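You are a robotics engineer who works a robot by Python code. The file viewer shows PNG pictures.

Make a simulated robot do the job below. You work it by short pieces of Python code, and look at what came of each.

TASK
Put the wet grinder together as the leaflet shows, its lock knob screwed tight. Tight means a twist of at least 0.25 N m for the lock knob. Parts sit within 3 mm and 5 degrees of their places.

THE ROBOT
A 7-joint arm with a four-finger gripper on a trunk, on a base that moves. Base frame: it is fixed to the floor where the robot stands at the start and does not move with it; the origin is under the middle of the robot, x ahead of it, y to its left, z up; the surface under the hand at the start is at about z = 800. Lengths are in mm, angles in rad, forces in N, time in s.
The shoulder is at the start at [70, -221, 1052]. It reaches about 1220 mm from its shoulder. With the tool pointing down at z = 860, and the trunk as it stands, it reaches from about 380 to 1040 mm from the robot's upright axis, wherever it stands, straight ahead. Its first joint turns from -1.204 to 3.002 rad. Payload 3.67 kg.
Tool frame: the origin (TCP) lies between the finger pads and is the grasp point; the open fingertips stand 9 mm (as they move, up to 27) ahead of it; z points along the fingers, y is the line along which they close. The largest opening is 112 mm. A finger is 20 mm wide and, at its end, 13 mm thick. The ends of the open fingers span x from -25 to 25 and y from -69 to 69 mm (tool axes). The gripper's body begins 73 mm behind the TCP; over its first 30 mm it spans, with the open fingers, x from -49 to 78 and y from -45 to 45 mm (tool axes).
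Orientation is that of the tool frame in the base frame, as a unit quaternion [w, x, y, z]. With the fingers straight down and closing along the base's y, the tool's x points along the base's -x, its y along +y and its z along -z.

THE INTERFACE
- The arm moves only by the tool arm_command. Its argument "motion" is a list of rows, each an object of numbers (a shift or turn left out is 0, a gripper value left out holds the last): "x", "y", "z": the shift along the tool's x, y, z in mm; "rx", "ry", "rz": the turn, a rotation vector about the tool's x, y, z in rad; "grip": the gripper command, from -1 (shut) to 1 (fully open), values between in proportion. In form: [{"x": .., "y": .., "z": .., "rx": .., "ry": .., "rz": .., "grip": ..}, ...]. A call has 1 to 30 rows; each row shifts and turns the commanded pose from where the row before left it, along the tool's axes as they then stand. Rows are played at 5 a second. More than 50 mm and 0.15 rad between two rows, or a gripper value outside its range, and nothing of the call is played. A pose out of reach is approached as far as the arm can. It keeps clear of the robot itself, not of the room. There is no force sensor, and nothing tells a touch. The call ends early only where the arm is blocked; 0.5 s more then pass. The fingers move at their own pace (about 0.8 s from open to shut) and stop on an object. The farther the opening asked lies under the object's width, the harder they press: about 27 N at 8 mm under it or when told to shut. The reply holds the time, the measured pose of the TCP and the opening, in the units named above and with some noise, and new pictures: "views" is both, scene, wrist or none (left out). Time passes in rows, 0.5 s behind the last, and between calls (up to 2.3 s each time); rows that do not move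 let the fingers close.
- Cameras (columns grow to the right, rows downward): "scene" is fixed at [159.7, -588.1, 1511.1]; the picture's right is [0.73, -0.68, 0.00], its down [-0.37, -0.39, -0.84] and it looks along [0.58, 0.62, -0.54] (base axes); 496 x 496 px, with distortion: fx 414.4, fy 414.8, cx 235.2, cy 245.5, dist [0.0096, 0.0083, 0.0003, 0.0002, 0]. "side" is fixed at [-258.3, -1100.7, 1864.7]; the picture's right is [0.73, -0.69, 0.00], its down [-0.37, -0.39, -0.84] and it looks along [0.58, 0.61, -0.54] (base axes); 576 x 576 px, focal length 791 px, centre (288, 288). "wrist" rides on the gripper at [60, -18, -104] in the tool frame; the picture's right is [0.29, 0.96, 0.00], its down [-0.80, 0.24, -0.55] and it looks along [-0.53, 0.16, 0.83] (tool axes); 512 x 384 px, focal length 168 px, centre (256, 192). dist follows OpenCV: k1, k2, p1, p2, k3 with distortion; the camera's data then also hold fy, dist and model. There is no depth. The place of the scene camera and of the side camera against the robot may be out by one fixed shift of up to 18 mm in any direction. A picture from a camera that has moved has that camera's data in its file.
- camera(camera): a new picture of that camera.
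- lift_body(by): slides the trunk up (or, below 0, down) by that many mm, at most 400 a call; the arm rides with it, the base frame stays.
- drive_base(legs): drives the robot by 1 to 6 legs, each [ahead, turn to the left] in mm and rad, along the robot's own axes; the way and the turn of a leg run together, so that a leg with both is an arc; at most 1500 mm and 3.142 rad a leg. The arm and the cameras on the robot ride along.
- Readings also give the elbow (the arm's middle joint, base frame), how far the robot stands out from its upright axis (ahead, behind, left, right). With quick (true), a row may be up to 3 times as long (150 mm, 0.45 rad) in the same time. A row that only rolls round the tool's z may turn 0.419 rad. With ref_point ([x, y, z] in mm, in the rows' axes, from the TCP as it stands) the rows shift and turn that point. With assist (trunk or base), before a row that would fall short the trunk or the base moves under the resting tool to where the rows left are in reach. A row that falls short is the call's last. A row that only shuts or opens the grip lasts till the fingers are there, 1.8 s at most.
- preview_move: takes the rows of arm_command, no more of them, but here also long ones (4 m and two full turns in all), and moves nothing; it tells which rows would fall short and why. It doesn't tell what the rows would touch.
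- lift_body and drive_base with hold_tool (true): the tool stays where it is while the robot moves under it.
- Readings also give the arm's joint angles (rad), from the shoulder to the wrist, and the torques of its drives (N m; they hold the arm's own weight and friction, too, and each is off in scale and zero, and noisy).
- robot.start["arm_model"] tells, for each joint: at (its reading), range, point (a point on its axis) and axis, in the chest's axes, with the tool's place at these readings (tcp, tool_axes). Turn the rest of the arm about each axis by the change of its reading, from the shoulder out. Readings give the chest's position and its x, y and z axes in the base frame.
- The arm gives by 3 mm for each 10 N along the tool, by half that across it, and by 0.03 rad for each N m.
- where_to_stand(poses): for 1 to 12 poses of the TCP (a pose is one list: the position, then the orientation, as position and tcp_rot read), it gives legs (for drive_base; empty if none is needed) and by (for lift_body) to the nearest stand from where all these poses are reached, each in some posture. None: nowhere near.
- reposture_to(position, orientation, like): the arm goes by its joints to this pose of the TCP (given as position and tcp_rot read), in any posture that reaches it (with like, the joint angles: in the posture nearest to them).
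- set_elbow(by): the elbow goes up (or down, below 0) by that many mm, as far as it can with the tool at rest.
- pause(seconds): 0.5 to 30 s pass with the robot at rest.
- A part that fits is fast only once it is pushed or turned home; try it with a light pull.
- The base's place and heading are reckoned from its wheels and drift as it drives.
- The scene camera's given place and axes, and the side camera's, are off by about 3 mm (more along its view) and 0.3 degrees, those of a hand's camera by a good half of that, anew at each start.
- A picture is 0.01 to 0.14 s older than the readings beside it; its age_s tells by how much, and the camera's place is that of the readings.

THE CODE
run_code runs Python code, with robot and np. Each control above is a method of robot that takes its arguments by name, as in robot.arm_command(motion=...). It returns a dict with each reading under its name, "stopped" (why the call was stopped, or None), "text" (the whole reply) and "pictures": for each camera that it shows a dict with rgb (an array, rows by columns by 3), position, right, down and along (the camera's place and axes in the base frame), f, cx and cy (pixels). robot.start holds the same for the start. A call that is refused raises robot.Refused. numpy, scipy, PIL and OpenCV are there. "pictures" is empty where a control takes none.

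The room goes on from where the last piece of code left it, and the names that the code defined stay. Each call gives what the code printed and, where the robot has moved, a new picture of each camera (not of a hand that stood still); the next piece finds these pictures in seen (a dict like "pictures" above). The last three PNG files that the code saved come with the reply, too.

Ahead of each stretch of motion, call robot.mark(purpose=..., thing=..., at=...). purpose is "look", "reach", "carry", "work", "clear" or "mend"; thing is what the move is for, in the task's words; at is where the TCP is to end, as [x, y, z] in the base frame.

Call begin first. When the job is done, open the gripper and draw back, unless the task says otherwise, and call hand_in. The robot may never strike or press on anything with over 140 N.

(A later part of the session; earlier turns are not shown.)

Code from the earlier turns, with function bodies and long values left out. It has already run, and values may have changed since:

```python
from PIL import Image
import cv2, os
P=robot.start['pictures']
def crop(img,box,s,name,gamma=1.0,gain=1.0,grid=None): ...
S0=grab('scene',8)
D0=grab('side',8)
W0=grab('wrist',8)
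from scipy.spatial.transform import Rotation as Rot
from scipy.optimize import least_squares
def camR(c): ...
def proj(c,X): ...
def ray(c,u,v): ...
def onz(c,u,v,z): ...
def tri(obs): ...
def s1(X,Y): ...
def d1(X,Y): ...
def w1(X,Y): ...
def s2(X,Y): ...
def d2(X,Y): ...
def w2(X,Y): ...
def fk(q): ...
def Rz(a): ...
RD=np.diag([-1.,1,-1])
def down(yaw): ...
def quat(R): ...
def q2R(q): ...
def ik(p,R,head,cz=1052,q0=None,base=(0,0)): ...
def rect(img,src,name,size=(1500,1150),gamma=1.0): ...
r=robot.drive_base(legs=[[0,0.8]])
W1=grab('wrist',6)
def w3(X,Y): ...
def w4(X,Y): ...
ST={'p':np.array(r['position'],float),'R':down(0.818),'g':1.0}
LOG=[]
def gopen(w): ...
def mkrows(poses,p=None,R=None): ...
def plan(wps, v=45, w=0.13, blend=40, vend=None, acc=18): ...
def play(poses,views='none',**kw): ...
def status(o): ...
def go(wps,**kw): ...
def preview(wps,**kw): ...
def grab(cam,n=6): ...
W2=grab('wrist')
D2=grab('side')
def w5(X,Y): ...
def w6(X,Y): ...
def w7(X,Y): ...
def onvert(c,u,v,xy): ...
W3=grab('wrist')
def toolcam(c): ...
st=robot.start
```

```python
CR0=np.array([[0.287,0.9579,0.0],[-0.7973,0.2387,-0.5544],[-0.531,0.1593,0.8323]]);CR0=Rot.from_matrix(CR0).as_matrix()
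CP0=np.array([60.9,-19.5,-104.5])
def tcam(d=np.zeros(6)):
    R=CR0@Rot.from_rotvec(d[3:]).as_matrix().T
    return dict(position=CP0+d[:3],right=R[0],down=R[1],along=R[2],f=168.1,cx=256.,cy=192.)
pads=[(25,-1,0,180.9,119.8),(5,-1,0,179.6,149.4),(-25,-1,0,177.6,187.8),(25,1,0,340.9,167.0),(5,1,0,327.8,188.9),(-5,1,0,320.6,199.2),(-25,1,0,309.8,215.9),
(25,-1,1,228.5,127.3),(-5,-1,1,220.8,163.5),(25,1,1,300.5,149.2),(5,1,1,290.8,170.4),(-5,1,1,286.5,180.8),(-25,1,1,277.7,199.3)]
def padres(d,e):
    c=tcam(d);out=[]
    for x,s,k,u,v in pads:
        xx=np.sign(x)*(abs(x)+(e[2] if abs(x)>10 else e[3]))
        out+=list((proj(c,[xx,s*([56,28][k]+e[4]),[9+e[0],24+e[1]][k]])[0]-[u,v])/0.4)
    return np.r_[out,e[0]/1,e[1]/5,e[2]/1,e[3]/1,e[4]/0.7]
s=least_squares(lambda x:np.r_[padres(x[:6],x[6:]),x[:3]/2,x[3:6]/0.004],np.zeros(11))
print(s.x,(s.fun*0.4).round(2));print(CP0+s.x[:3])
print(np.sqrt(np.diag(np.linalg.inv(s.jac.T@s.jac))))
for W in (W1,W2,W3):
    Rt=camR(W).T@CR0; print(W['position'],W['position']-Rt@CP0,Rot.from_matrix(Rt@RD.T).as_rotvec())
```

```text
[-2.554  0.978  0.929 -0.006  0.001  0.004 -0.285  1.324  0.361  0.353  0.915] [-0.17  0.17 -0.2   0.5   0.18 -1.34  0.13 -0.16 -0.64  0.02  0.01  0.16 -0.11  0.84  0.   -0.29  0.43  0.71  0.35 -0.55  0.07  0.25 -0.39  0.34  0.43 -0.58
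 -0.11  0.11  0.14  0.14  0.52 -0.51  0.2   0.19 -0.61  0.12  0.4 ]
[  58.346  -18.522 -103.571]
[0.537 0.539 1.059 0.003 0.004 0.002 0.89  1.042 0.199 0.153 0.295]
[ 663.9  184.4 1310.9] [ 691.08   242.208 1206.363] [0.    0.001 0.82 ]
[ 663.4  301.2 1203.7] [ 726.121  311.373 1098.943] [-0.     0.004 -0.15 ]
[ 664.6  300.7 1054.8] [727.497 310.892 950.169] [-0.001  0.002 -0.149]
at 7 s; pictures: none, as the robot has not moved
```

```python
def w8(X,Y): return (175+X/7,50+Y/7)
def w9(X,Y): return (X/6,50+Y/6)
W0['rd']=robot.start;W1['rd']=r
CPG=np.array([61.65,-19.15,-104.75])
def toolpose(W):
    Rc=camR(W).T@CR0;Rc=Rot.from_matrix(Rc);Rr=Rot.from_matrix(q2R(W['rd']['tcp_rot']))
    Rm=Rot.concatenate([Rc,Rr]).mean().as_matrix()
    return 0.5*(W['position']-Rm@CPG+np.array(W['rd']['position'])),Rm
def wcam(tp,d,e=np.zeros(6)):
    p,R=tp;R=Rot.from_rotvec(e[3:]).as_matrix()@R;p=p+e[:3];c=tcam(d);A=camR(c)@R.T
    return dict(position=p+R@c['position'],right=A[0],down=A[1],along=A[2],f=168.1,cx=256.,cy=192.)
def fcam(c,e):
    q={k:v for k,v in c.items() if k!='rgb'};A=camR(c)@Rot.from_rotvec(e[3:]).as_matrix().T
    q.update(position=c['position']+e[:3],right=A[0],down=A[1],along=A[2]);return q
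OB={
'hubtop':{0:w2(442,420),1:w3(314,425),2:w6(581,638),3:w8(590,720),'S':s2(720,735),'D':d2(567,789)},
'socketnear':{0:w2(492,235),1:w3(474,334),2:w6(682,222),3:w8(708,228),'S':s2(590,875),'D':d2(436,928)},
'socketfar':{0:w2(205,462),1:w3(162,435),2:w6(490,885),3:w8(488,920)},
'c-+':{0:w2(610,333),1:w3(503,550),2:w6(1116,437),3:w8(1194,468),'S':s2(520,778),'D':d2(358,833)},
'c--':{2:w6(180,104),3:w8(100,78)},
'c++':{1:w3(258,622),2:w6(886,966)},
'sn-':{2:w6(650,154),3:w8(668,143)},'sn+':{2:w6(744,189),3:w8(782,184)},
'sf-':{2:w6(449,914),3:w8(449,945)},'sf+':{2:w6(520,933),3:w8(522,967)},
'h-+':{2:w6(673,596),3:w8(699,677)},'h+-':{2:w6(487,682),3:w8(481,765)},
'boardc3':{0:w1(1153,677),1:w4(1094,612),2:w7(1198,270),3:w9(997,313),'S':s1(26,416),'D':d1(32,455)},
'boardc1':{0:w1(812,541),2:w7(312,84),'S':s1(352,676),'D':d1(390,712)},
'boardc2':{0:w1(711,703),2:w7(460,474),'S':s1(523,570),'D':d1(586,611)},
'armholeA':{0:w1(676,551),2:w7(73,146),'S':s1(517,728),'D':d1(561,757)},
'armholeB':{0:w1(380,440),'S':s1(866,993),'D':d1(879,979)},
'leafc':{0:w1(733,723),2:w7(541,515),'S':s1(510,543),'D':d1(575,583)},
'knob':{1:w4(420,567),2:w7(929,759),3:w9(679,989),'S':s1(420,346),'D':d1(490,377)},
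'sleeve':{1:w4(150,583),2:w7(876,912),3:w9(630,1170)},
'collar':{1:w3(440,965),2:w5(228,262)},
'tip':{2:w5(842,747),'S':s2(478,180),'D':d2(314,210)},
'ax1':{1:w4(748,358),2:w7(842,428)},
'ax2':{1:w4(903,678),2:w7(1122,480),3:w9(883,648)},
}
Ws={0:W0,1:W1,2:W2,3:W3}
def ba(OB,Ws,extra=None,verbose=True):
    names=list(OB);keys=list(Ws);TP={k:toolpose(Ws[k]) for k in keys}
    def cams(x):
        d=x[:6];C={k:wcam(TP[k],d,x[26+6*i:32+6*i]) for i,k in enumerate(keys)}
        C['S']=fcam(S0,x[14:20]+np.r_[x[11:14],0,0,0]);C['D']=fcam(D0,x[20:26]+np.r_[x[11:14],0,0,0]);return C
    n0=26+6*len(keys);x0=np.zeros(n0);C=cams(x0)
    X0=[tri([(C[k],*uv) for k,uv in OB[n].items()])[0] for n in names]
    byv={k:([i for i,n in enumerate(names) if k in OB[n]],np.array([OB[n][k] for n in names if k in OB[n]])) for k in keys+['S','D']}
    def f(x):
        C=cams(x);X=x[n0:].reshape(-1,3)
        o=[padres(x[:6],x[6:11]),(x[:3]+CP0-CPG)/2,x[3:6]/0.004,x[11:14]/12,x[14:17]/3,x[17:20]/0.005,x[20:23]/3,x[23:26]/0.005]
        for i,k in enumerate(keys):
            e=x[26+6*i:32+6*i];o+=[e/np.array([5,5,.5,.001,.001,.008] if k==0 else [.45,.45,.45,.001,.001,.001])]
        for k,(ix,uv) in byv.items():
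            if len(ix): o.append(((proj(C[k],X[ix])-uv)/0.35).ravel())
        if extra: o.append(extra(dict(zip(names,X))))
        return np.concatenate(o)
    s=least_squares(f,np.r_[x0,np.ravel(X0)],loss='soft_l1',f_scale=2,x_scale='jac')
    x=s.x;C=cams(x);X=dict(zip(names,x[n0:].reshape(-1,3)));sd=np.sqrt(np.diag(np.linalg.inv(s.jac.T@s.jac)))
    if verbose:
        print('mount',CP0+x[:3],x[3:6],'sd',sd[:6],'pads',x[6:11],'shift',x[11:14],x[14:26])
        for i,k in enumerate(keys): print(k,x[26+6*i:32+6*i])
        for i,n in enumerate(names): print(n,X[n].round(1),sd[n0+3*i:n0+3*i+3].round(1),{k:tuple((proj(C[k],X[n])[0]-uv).round(1).tolist()) for k,uv in OB[n].items()})
    return x[:6],C,X
def ex(X):
    z=[X[k][2] for k in('socketnear','socketfar','c-+','c--','c++','sn-','sn+','sf-','sf+')]
    zb=[X[k][2] for k in('boardc1','boardc2','boardc3')];zh=[X[k][2] for k in('hubtop','h-+','h+-')]
    return np.r_[(z-np.mean(z))/1.0,(zb-np.mean(zb))/1.,(zh-np.mean(zh))/.5,(X['tip']-X['collar'])[:2]/0.3,(X['armholeA']-X['armholeB'])[2]/.3]
DM,CC,XX=ba(OB,Ws,ex)
```

```text
mount [  58.27   -17.857 -103.177] [-0.002 -0.002  0.004] sd [0.461 0.289 1.075 0.001 0.002 0.002] pads [-0.42   0.64   0.071  0.261  0.655] shift [-12.148   5.539  -2.613] [ 1.562  4.693 -1.408  0.003 -0.    -0.002 -2.35  -4.054  1.234  0.001 -0.001  0.004]
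0 [-0.683 -0.173 -0.123 -0.     0.     0.004]
1 [-0.144  0.222 -0.203  0.     0.     0.   ]
2 [ 0.112 -0.425  0.199 -0.001 -0.    -0.   ]
3 [0.052 0.165 0.107 0.    0.    0.   ]
hubtop [730.7 314.5 881.5] [0.6 0.5 1.7] {0: (-0.0, 0.1), 1: (0.2, -0.0), 2: (0.1, -0.1), 3: (-0.0, -0.0), 'S': (0.1, 0.3), 'D': (0.2, -0.2)}
socketnear [666.6 324.3 835.4] [0.6 0.5 1.8] {0: (0.3, 0.1), 1: (-0.2, 0.3), 2: (-0.0, 0.2), 3: (0.0, -0.2), 'S': (0.1, 0.3), 'D': (0.2, 0.0)}
socketfar [794.4 303.3 835.9] [0.9 0.6 1.8] {0: (-0.3, -0.1), 1: (0.3, -0.3), 2: (-0.1, 0.0), 3: (0.2, 0.2)}
c-+ [689.2 414.  834.9] [0.7 0.9 1.9] {0: (-0.2, -0.0), 1: (0.0, -0.2), 2: (-0.1, -0.1), 3: (-0.0, 0.1), 'S': (0.0, -0.2), 'D': (-0.3, -0.4)}
c-- [661.  232.7 835.6] [0.6 0.7 2. ] {2: (-0.2, -0.1), 3: (0.1, 0.1)}
c++ [801.2 396.3 835.5] [1.1 1.  2. ] {1: (-0.1, -0.3), 2: (0.2, 0.1)}
sn- [657.1 316.3 835.4] [0.6 0.6 2.1] {2: (-0.2, 0.0), 3: (0.1, -0.0)}
sn+ [659.8 334.4 835.4] [0.6 0.6 2. ] {2: (-0.1, -0.1), 3: (0.0, 0.0)}
sf- [802.  295.2 835.3] [1.1 0.6 2. ] {2: (0.1, -0.2), 3: (-0.1, 0.1)}
sf+ [804.9 311.5 835.5] [1.1 0.6 2. ] {2: (0.0, 0.1), 3: (-0.0, -0.1)}
h-+ [721.9 329.6 881.5] [0.7 0.5 1.8] {2: (-0.0, 0.1), 3: (0.0, -0.1)}
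h+- [740.4 298.8 881.4] [0.8 0.5 1.8] {2: (0.3, -0.2), 3: (-0.1, 0.1)}
boardc3 [707.8 188.7 803.5] [0.7 0.7 1.7] {0: (0.2, -0.5), 1: (-0.3, 1.1), 2: (-0.7, 0.3), 3: (-0.2, 0.1), 'S': (-0.3, 0.3), 'D': (-0.7, 0.0)}
boardc1 [693.1 -82.7 804.4] [1.  1.3 1.7] {0: (-0.1, 0.3), 2: (0.0, -0.1), 'S': (0.1, 0.1), 'D': (-0.1, 0.0)}
boardc2 [812.5 -88.9 804.4] [1.1 1.3 1.8] {0: (0.2, -0.3), 2: (0.2, -0.2), 'S': (0.1, -0.1), 'D': (0.3, -0.1)}
armholeA [ 720.5 -161.9  809.5] [1.1 1.5 1.8] {0: (0.2, -0.0), 2: (-0.1, 0.1), 'S': (0.1, -0.0), 'D': (-0.0, 0.0)}
armholeB [ 709.9 -352.1  809.6] [1.5 2.  1.8] {0: (0.1, 0.1), 'S': (-0.1, -0.0), 'D': (0.2, 0.2)}
leafc [826.  -67.5 802. ] [1.1 1.3 1.8] {0: (-0.7, 0.1), 2: (-0.0, -0.1), 'S': (-0.3, -0.3), 'D': (-0.0, 0.1)}
knob [907.7  70.5 817.5] [1.  0.9 1.7] {1: (0.1, -0.0), 2: (-0.0, 0.1), 3: (0.0, -0.3), 'S': (-0.1, -0.1), 'D': (0.3, -0.2)}
sleeve [990.9  33.6 824. ] [1.6 1.4 2.1] {1: (0.2, -0.2), 2: (-0.2, 0.1), 3: (0.2, 0.2)}
collar [785.2 550.  921.7] [2.7 5.4 6.2] {1: (0.3, 0.1), 2: (-0.2, 0.1)}
tip [ 785.2  550.  1049.7] [2.7 5.3 3.4] {2: (0.1, 0.0), 'S': (0.3, -0.2), 'D': (-0.2, 0.4)}
ax1 [764.7  83.  845.7] [1.  1.3 2.9] {1: (-0.2, 0.1), 2: (-0.0, -0.2)}
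ax2 [769.9 174.4 847.1] [0.9 0.9 2. ] {1: (0.1, -0.2), 2: (0.3, 0.4), 3: (-0.1, -0.1)}
at 7 s; pictures: none, as the robot has not moved
```

```python
BP=np.array([-1.5,-1.0,-0.9]);BR=np.array([0,0.0045,0.002])
def T(p,yaw=None,w=None,R=None):
    if R is None and yaw is not None: R=down(yaw)
    return (np.array(p,float)-BP,None if R is None else Rot.from_rotvec(-BR).as_matrix()@R,None if w is None else gopen(w))
def grip(w):
    g=-1.0 if w is None else gopen(w)
    return play([(ST['p'],ST['R'],g)])
ps=plan([T((730.7,314.2,880),-0.156,44)],v=30,vend=6,acc=14)
ps+=[(ps[-1][0],ps[-1][1],None),(ps[-1][0],ps[-1][1],-1.0)]
o=play(ps)
W4=grab('wrist')
crop(W4['rgb'],(100,0,440,280),3.6,'a.png',0.7,grid=20)
```

```text
t 9.1 pos [733.0, 315.4, 881.2] err [0.8 0.2 0.3] roterr [-0.     0.001 -0.   ] open 27.8 
  tq [27.36, 0.24, -7.25, -14.27, -0.1, -0.08, 0.01] q [2.47, -0.138, -0.314, 1.829, 0.45, -0.737, 0.466] chest [-0.0, -0.2, 1051.2]
at 9 s; pictures: scene, wrist, side, a.png
```

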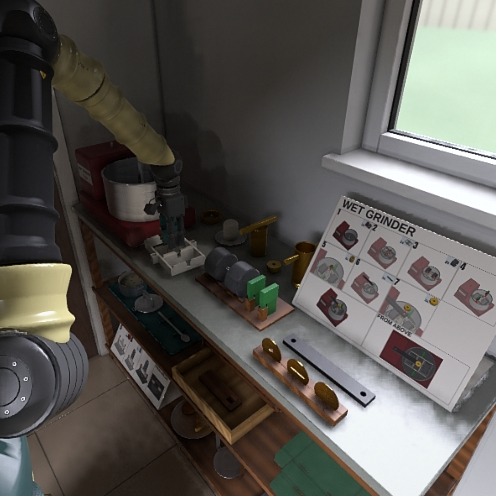

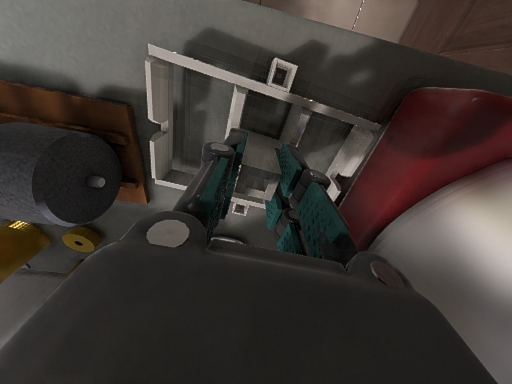

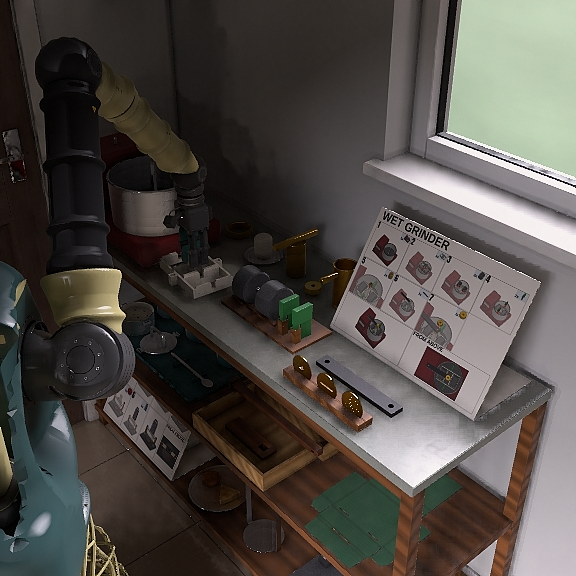

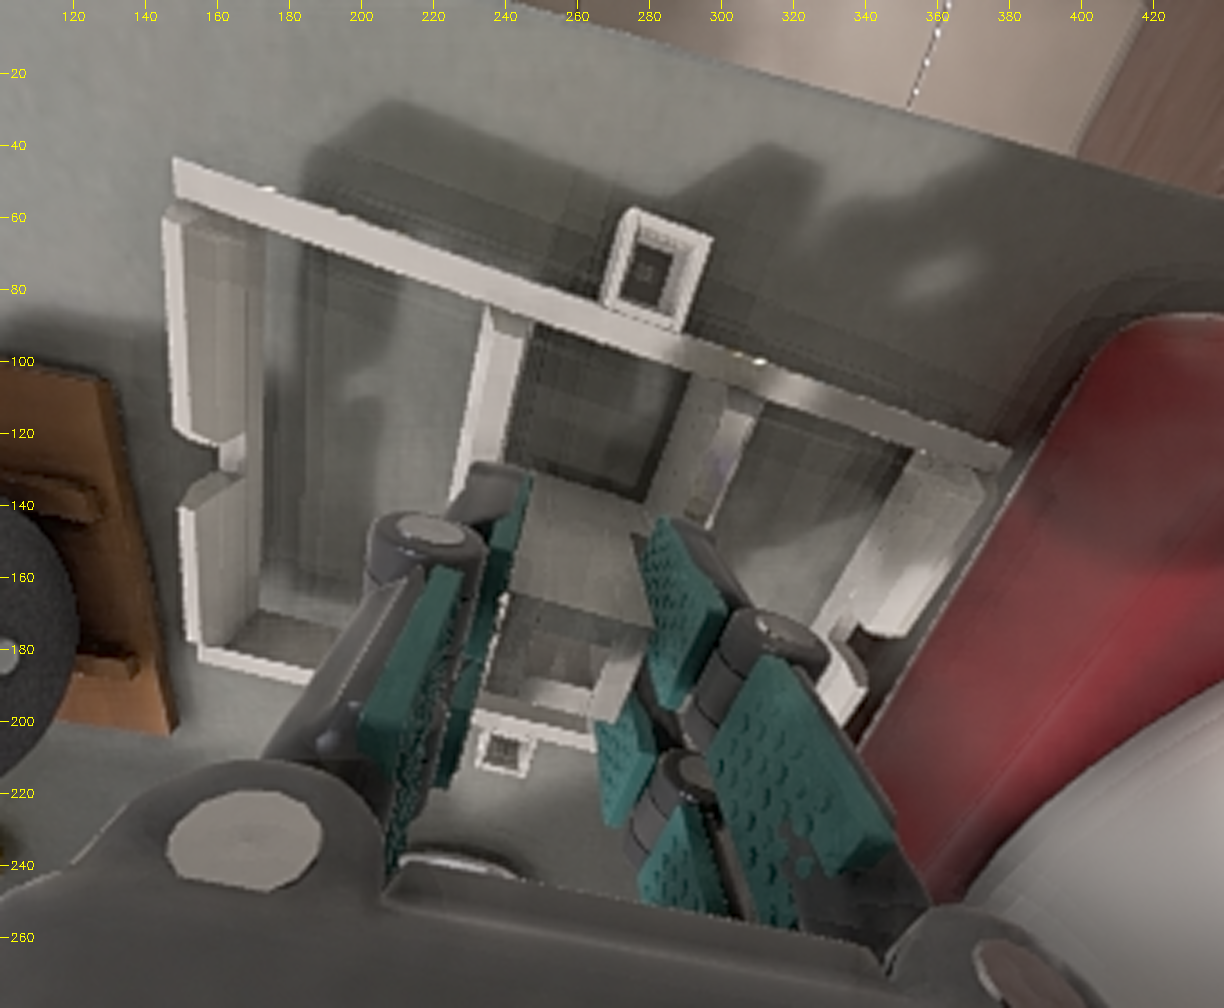

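```python
from scipy.ndimage import map_coordinates, gaussian_filter
BP=np.zeros(3);BR=np.zeros(3)
def mk(W,e=np.zeros(6)):
    c=wcam(toolpose(W),DM,e);c['rgb']=W['rgb'];return c
V={k:dict(CC[k],rgb=Ws[k]['rgb']) for k in Ws};V[4]=mk(W4)
def fx(k,W): return dict(CC[k],rgb=W['rgb'])
V['S']=fx('S',S0);V['D']=fx('D',D2)
def overlay(c,curves,box,s,name,gamma=0.6,gain=1.0,pts=None,grid=10):
    a=crop(c['rgb'],box,s,None,gamma,gain,grid)
    cols=[(255,40,40),(0,255,255),(255,255,0),(255,0,255),(60,255,60)]
    for i,cv in enumerate(curves):
        cv=np.atleast_2d(cv);ok=((cv-c['position'])@c['along'])>5
        uv=((proj(c,cv)-box[:2])*s)[ok]
        for u,v in uv:
            if -5<u<a.shape[1]+5 and -5<v<a.shape[0]+5: cv2.circle(a,(int(u*16-8),int(v*16-8)),16,cols[i%5],-1,cv2.LINE_AA,4)
    if pts is not None:
        for u,v in (np.array(pts)-box[:2])*s: cv2.circle(a,(int(u*16-8),int(v*16-8)),24,(60,255,60),-1,cv2.LINE_AA,4)
    if name: Image.fromarray(a).save(name)
    return a
def circ(c,rad,n=90,a0=0,a1=2*np.pi):
    t=np.linspace(a0,a1,n);return np.array(c)+rad*np.stack([np.cos(t),np.sin(t),0*t],1)
def seg(a,b,n=20): return np.linspace(np.array(a,float),np.array(b,float),n)
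crop(W2['rgb'],(300,75,512,280),5.5,'a.png',0.55,grid=10)
crop(W3['rgb'],(320,75,512,320),5,'b.png',0.55,grid=10)
crop(D2['rgb'],(75,115,230,275),7,'c.png',0.5,grid=10)
```

```text
at 9 s; pictures: a.png, b.png, c.png
```

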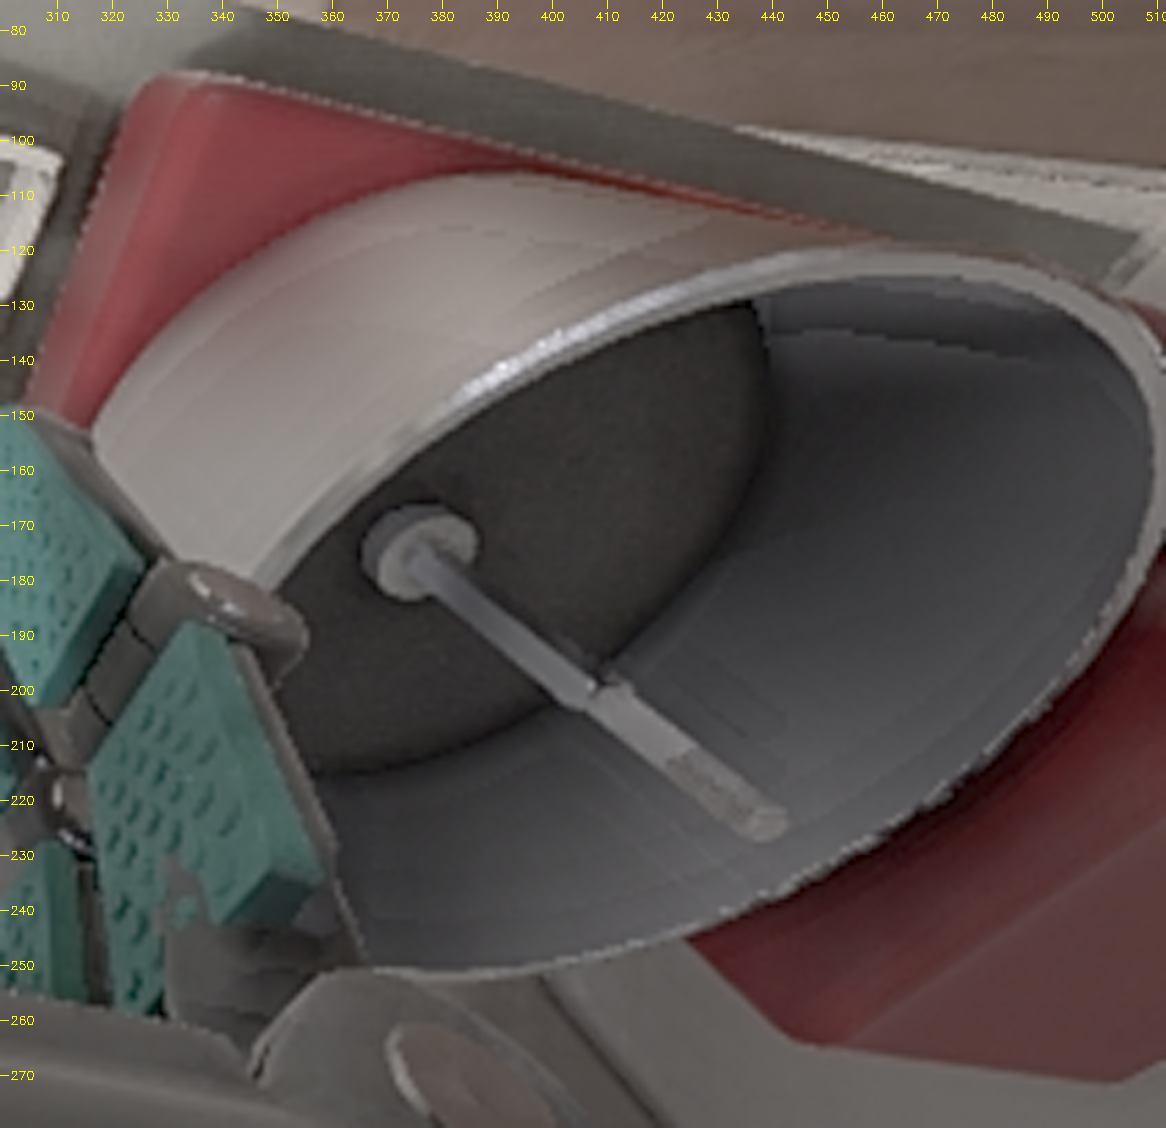

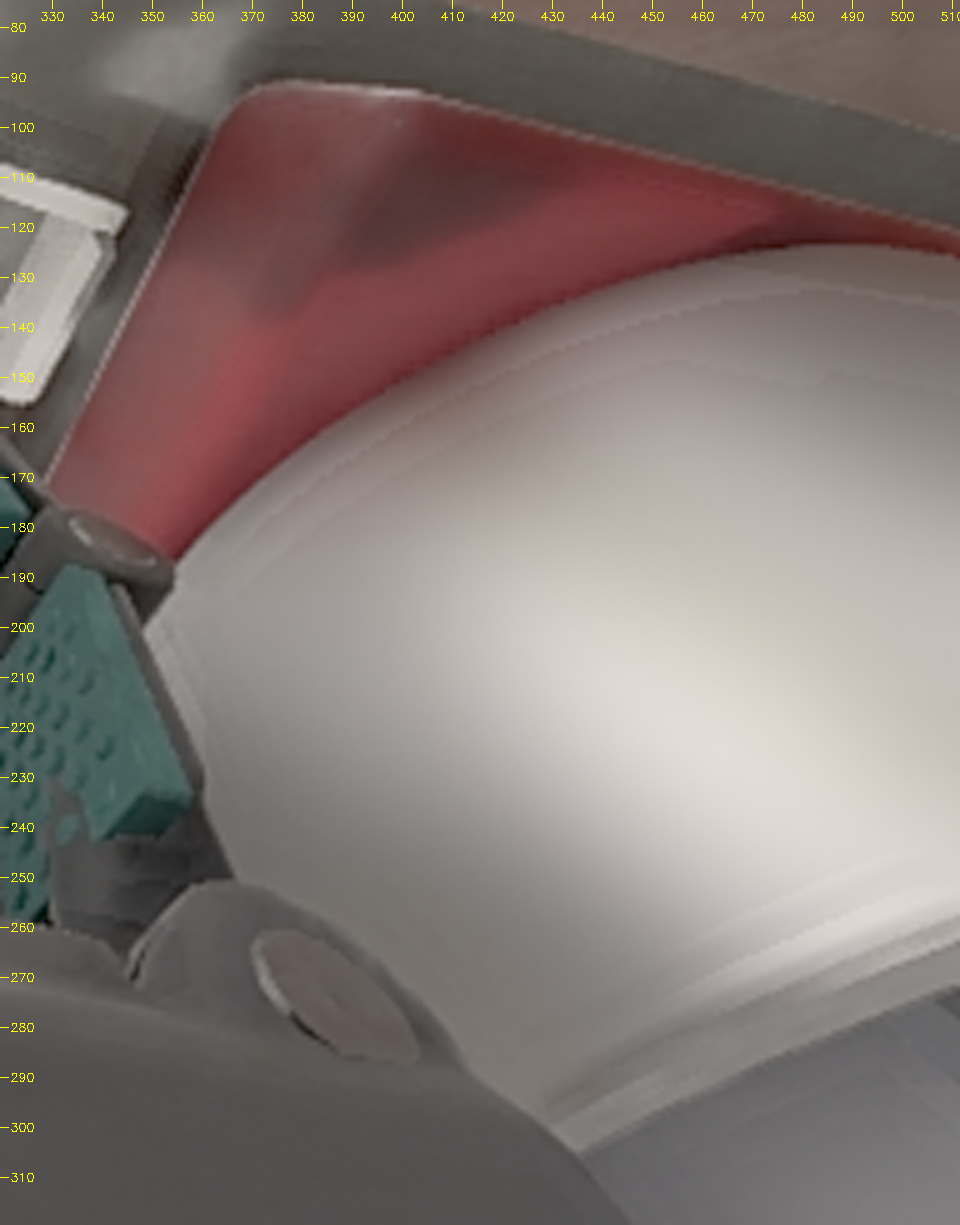

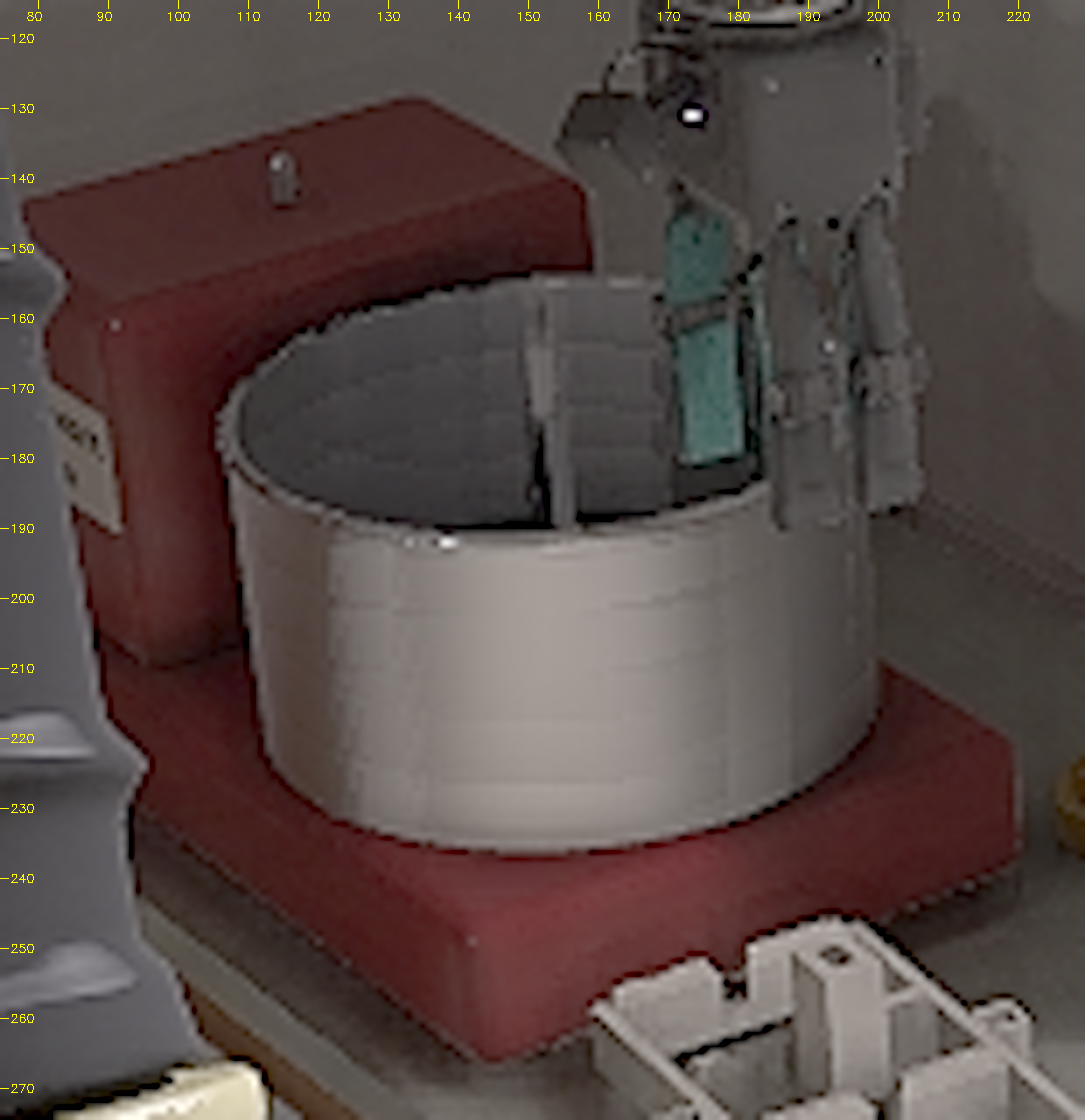

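```python
def P_(box,s,L): return [(box[0]+X/s,box[1]+Y/s) for X,Y in L]
def dcurve(c,curve,uv):
    q=proj(c,curve);uv=np.array(uv);d=np.linalg.norm(q[None]-uv[:,None],axis=2);i=np.clip(d.argmin(1),1,len(q)-2)
    t=q[i+1]-q[i-1];t/=np.linalg.norm(t,axis=1)[:,None];e=uv-q[i];return e[:,0]*t[:,1]-e[:,1]*t[:,0]
rim2=P_((300,75),5.5,[(300,555),(400,465),(500,398),(600,348),(700,308),(800,284),(900,275),(1000,286),(1080,320),(1140,390),(1155,460),(1135,560),(1060,680),(950,786),(800,878),(600,951),(450,971)])
rim3=P_((320,75),5,[(580,1152),(700,1089),(800,1042),(940,990)])
rim1=P_((210,85),7,[(185,1080),(230,1000),(300,950),(380,917),(470,911),(560,917),(650,955),(720,1015),(748,1080),(735,1140)])
bot2=P_((300,75),5.5,[(96,425),(130,365),(200,290),(300,222),(400,181),(500,171)])
bot3=P_((320,75),5,[(180,560),(300,445),(450,348),(600,285),(750,250),(860,243),(950,253)])
bot1=P_((210,85),7,[(200,840),(260,760),(350,712),(450,702),(550,720),(630,770)])
botD=P_((75,115),7,[(290,780),(400,838),(530,854),(680,835),(800,790),(870,735)])
def f(x):
    c=x[:2]
    o=[dcurve(V[k],circ([*c,x[2]],x[3],720),p) for k,p in((2,rim2),(3,rim3),(1,rim1))]
    o+=[dcurve(V[k],circ([*c,x[4]],x[5],720),p) for k,p in((2,bot2),(3,bot3),(1,bot1),('D',botD))]
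    o+=[proj(V[2],[*c,x[6]])[0]-w5(842,747),proj(V[2],[*c,x[7]])[0]-w5(228,262),proj(V[1],[*c,x[7]])[0]-w3(440,965)]
    return np.concatenate(o)
s=least_squares(f,[785,550,1000,112,860,118,1050,920],loss='soft_l1',f_scale=0.7);print(s.x,s.fun.round(1));DR=s.x
for k,box,sc,L in[(2,(300,75),5.5,[(215,72),(500,135),(850,232)]),(3,(320,75),5,[(430,95),(700,164),(950,230)])]:
    q=np.array([onz(V[k],*p,850) for p in P_(box,sc,L)]);print(q,np.arctan2(-(q[-1]-q[0])[0],(q[-1]-q[0])[1]))
for k,box,sc,L in[(2,(300,75),5.5,[(128,112),(25,395)]),(3,(320,75),5,[(215,135),(47,480)]),(1,(210,85),7,[(540,563),(125,728)])]:
    q=np.array([onz(V[k],*p,806) for p in P_(box,sc,L)]);print(q,np.arctan2((q[-1]-q[0])[1],(q[-1]-q[0])[0]))
print('pin',tri([(V['S'],*s2(292,88)),(V['D'],*d2(91,104))]),[onz(V['S'],*s2(294,122),z) for z in(1015,1025)])
overlay(V[2],[circ([*DR[:2],DR[2]],DR[3],200),circ([*DR[:2],DR[4]],DR[5],200),seg([*DR[:2],DR[7]],[*DR[:2],DR[6]])],(300,75,512,280),5.5,'a.png')
```

```text
[ 790.565  561.702  997.975  114.743  869.097  120.281 1042.406  908.507] [-0.8 -0.3 -0.1  0.2 -0.2 -0.2 -0.2 -0.1  0.   0.3  0.2 -0.2 -0.4 -0.6 -0.1  0.2  0.   0.1 -0.  -0.4  0.3  1.2  0.6  0.3 -0.4  0.4  0.1  0.9  0.7 -0.2 -0.
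  0.4 -0.3 -0.4 -0.3 -0.6  0.2  0.7  0.4  0.1  0.2  0.4  0.3 -0.3 -0.1 -0.4 -0.7  0.   0.   0.1  0.1 -0.6 -0.8 -0.4 -0.1 -0.3  0.1 -0.1 -0.1  0.  -0.2  0.1]
[[657.832 450.361 850.   ]
 [662.007 552.527 850.   ]
 [673.279 692.762 850.   ]] -0.06363638921205048
[[658.007 459.361 850.   ]
 [661.904 525.878 850.   ]
 [666.207 593.039 850.   ]] -0.06126813734710327
[[673.197 441.964 806.   ]
 [782.531 435.47  806.   ]] -0.05932980423586506
[[671.873 443.641 806.   ]
 [773.16  437.808 806.   ]] -0.05753407163317826
[[678.05  442.077 806.   ]
 [898.981 433.337 806.   ]] -0.039540549778410615
pin (array([ 795.564,  742.441, 1041.787]), [array([-0.2 ,  0.25]), array([ 0.2 , -0.31])]) [array([ 808.704,  771.602, 1015.   ]), array([ 795.3  ,  744.179, 1025.   ])]
at 9 s; pictures: a.png
```

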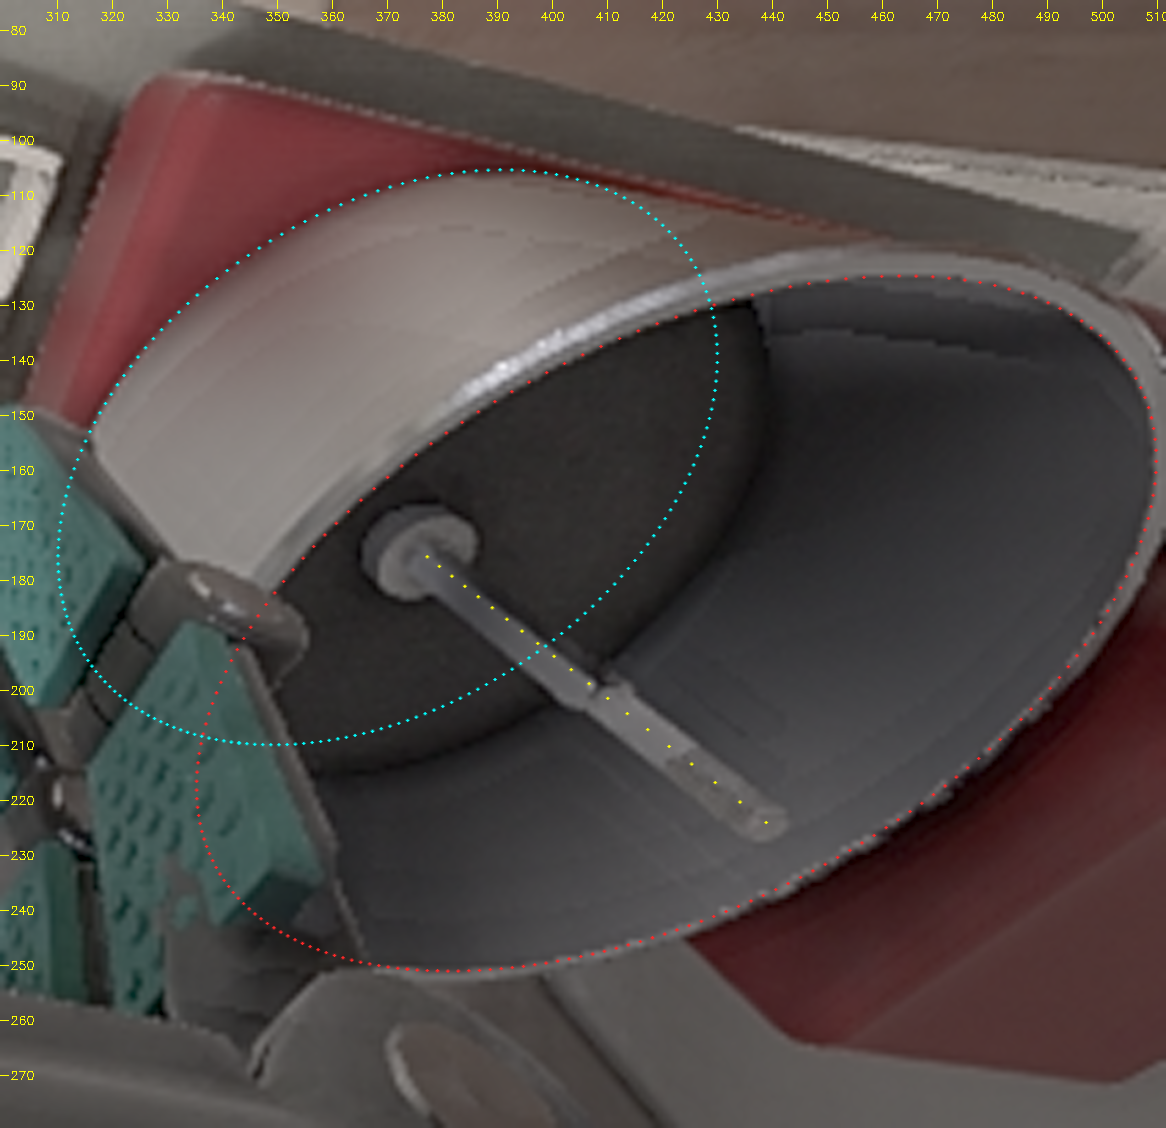

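```python
GY=-0.06
wp=[T((733,315,1130),-0.158),T((792.5,561.7,1195),GY)]
preview(wp,blend=70)
robot.mark(purpose='carry',thing='stone holder',at=[792,562,990])
o=go(wp,blend=70)
W5=grab('wrist');S5=grab('scene');D5=grab('side')
crop(W5['rgb'],(120,0,420,260),4.2,'a.png',0.6,grid=20)
```

```text
13 every row is in reach
t 12.3 pos [791.5, 561.1, 1194.8] err [-1.  -0.6 -0.2] roterr [-0.004  0.002 -0.004] open 27.8 
  tq [35.58, 3.42, -5.9, -19.34, 0.05, -0.06, -0.04] q [2.309, -0.162, -0.353, 0.77, 0.365, -1.595, 0.759] chest [-0.1, -0.2, 1051.4]
at 12 s; pictures: scene, wrist, side, a.png
```

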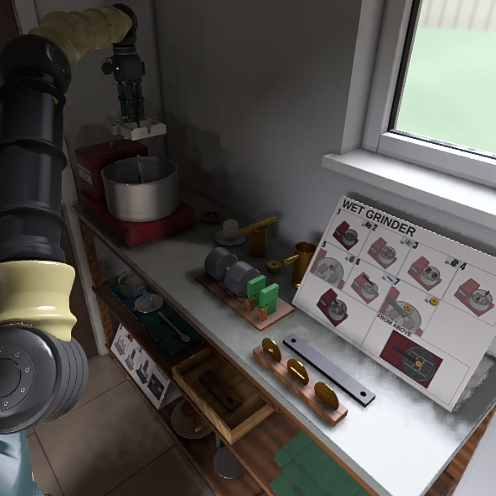

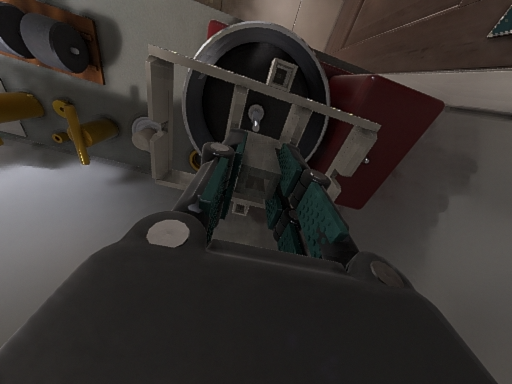

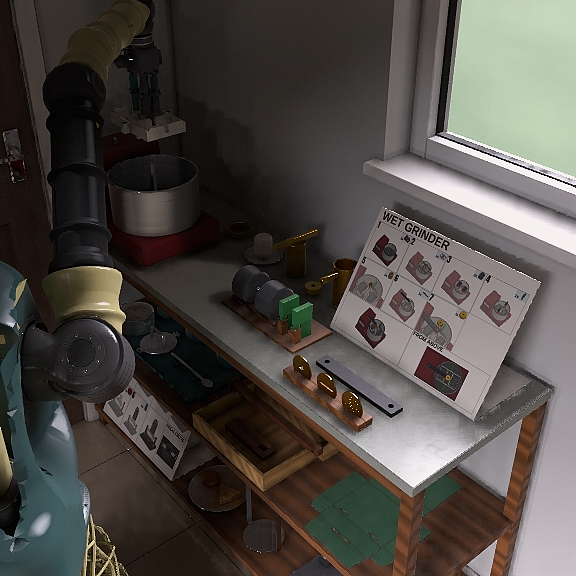

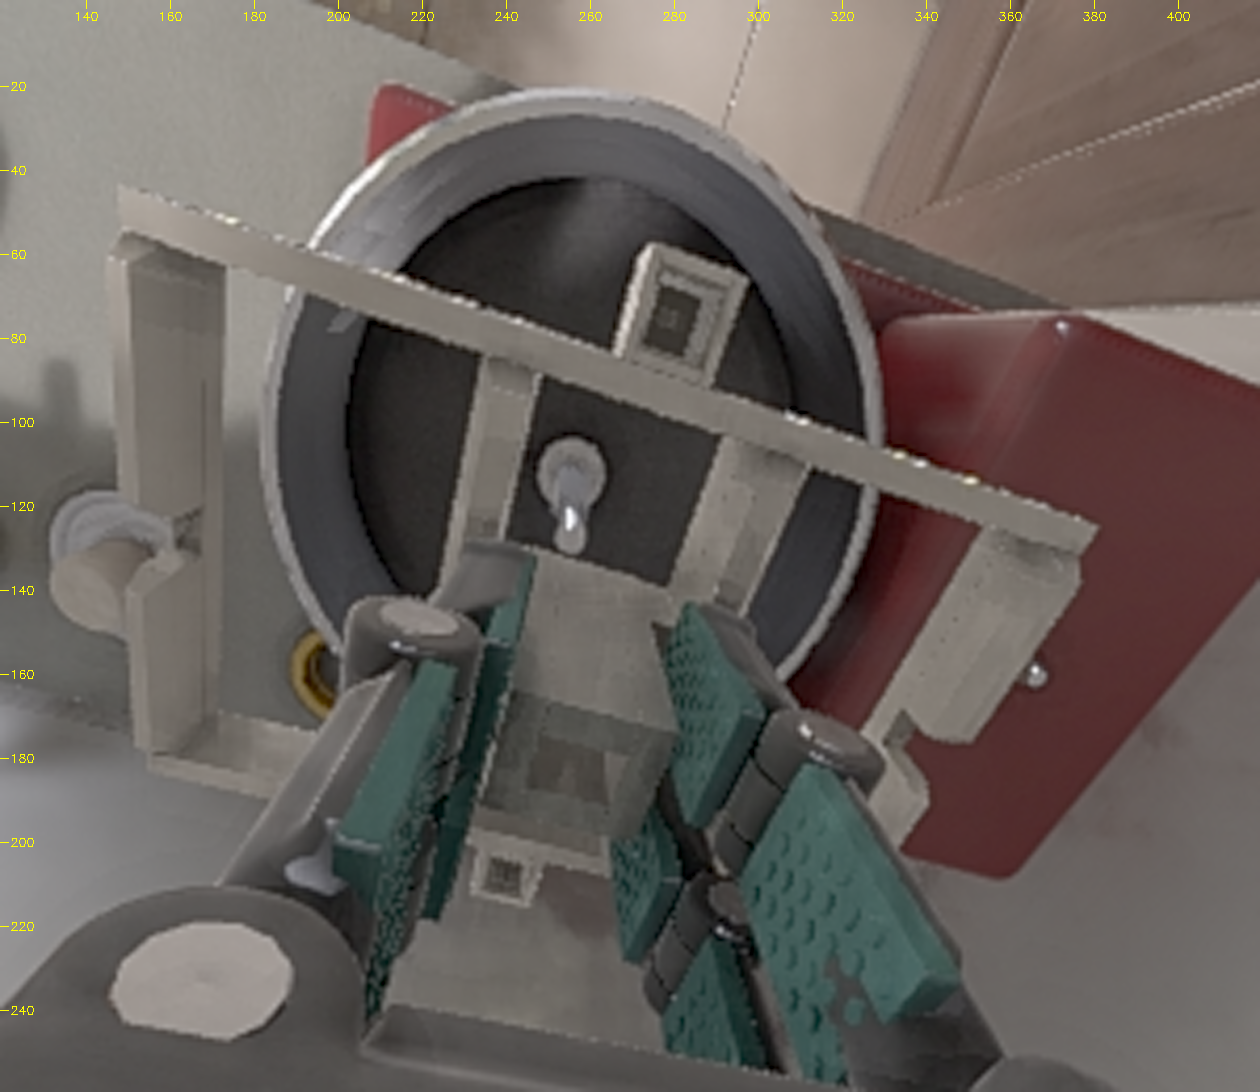

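```python
crop(W5['rgb'],(225,90,295,220),10,'a.png',0.6,1.2,grid=10)
crop(W4['rgb'],(135,35,395,225),5,'b.png',0.7,grid=10)
crop(W5['rgb'],(135,10,395,225),5,'c.png',0.6,grid=10)
```

```text
at 12 s; pictures: a.png, b.png, c.png
```

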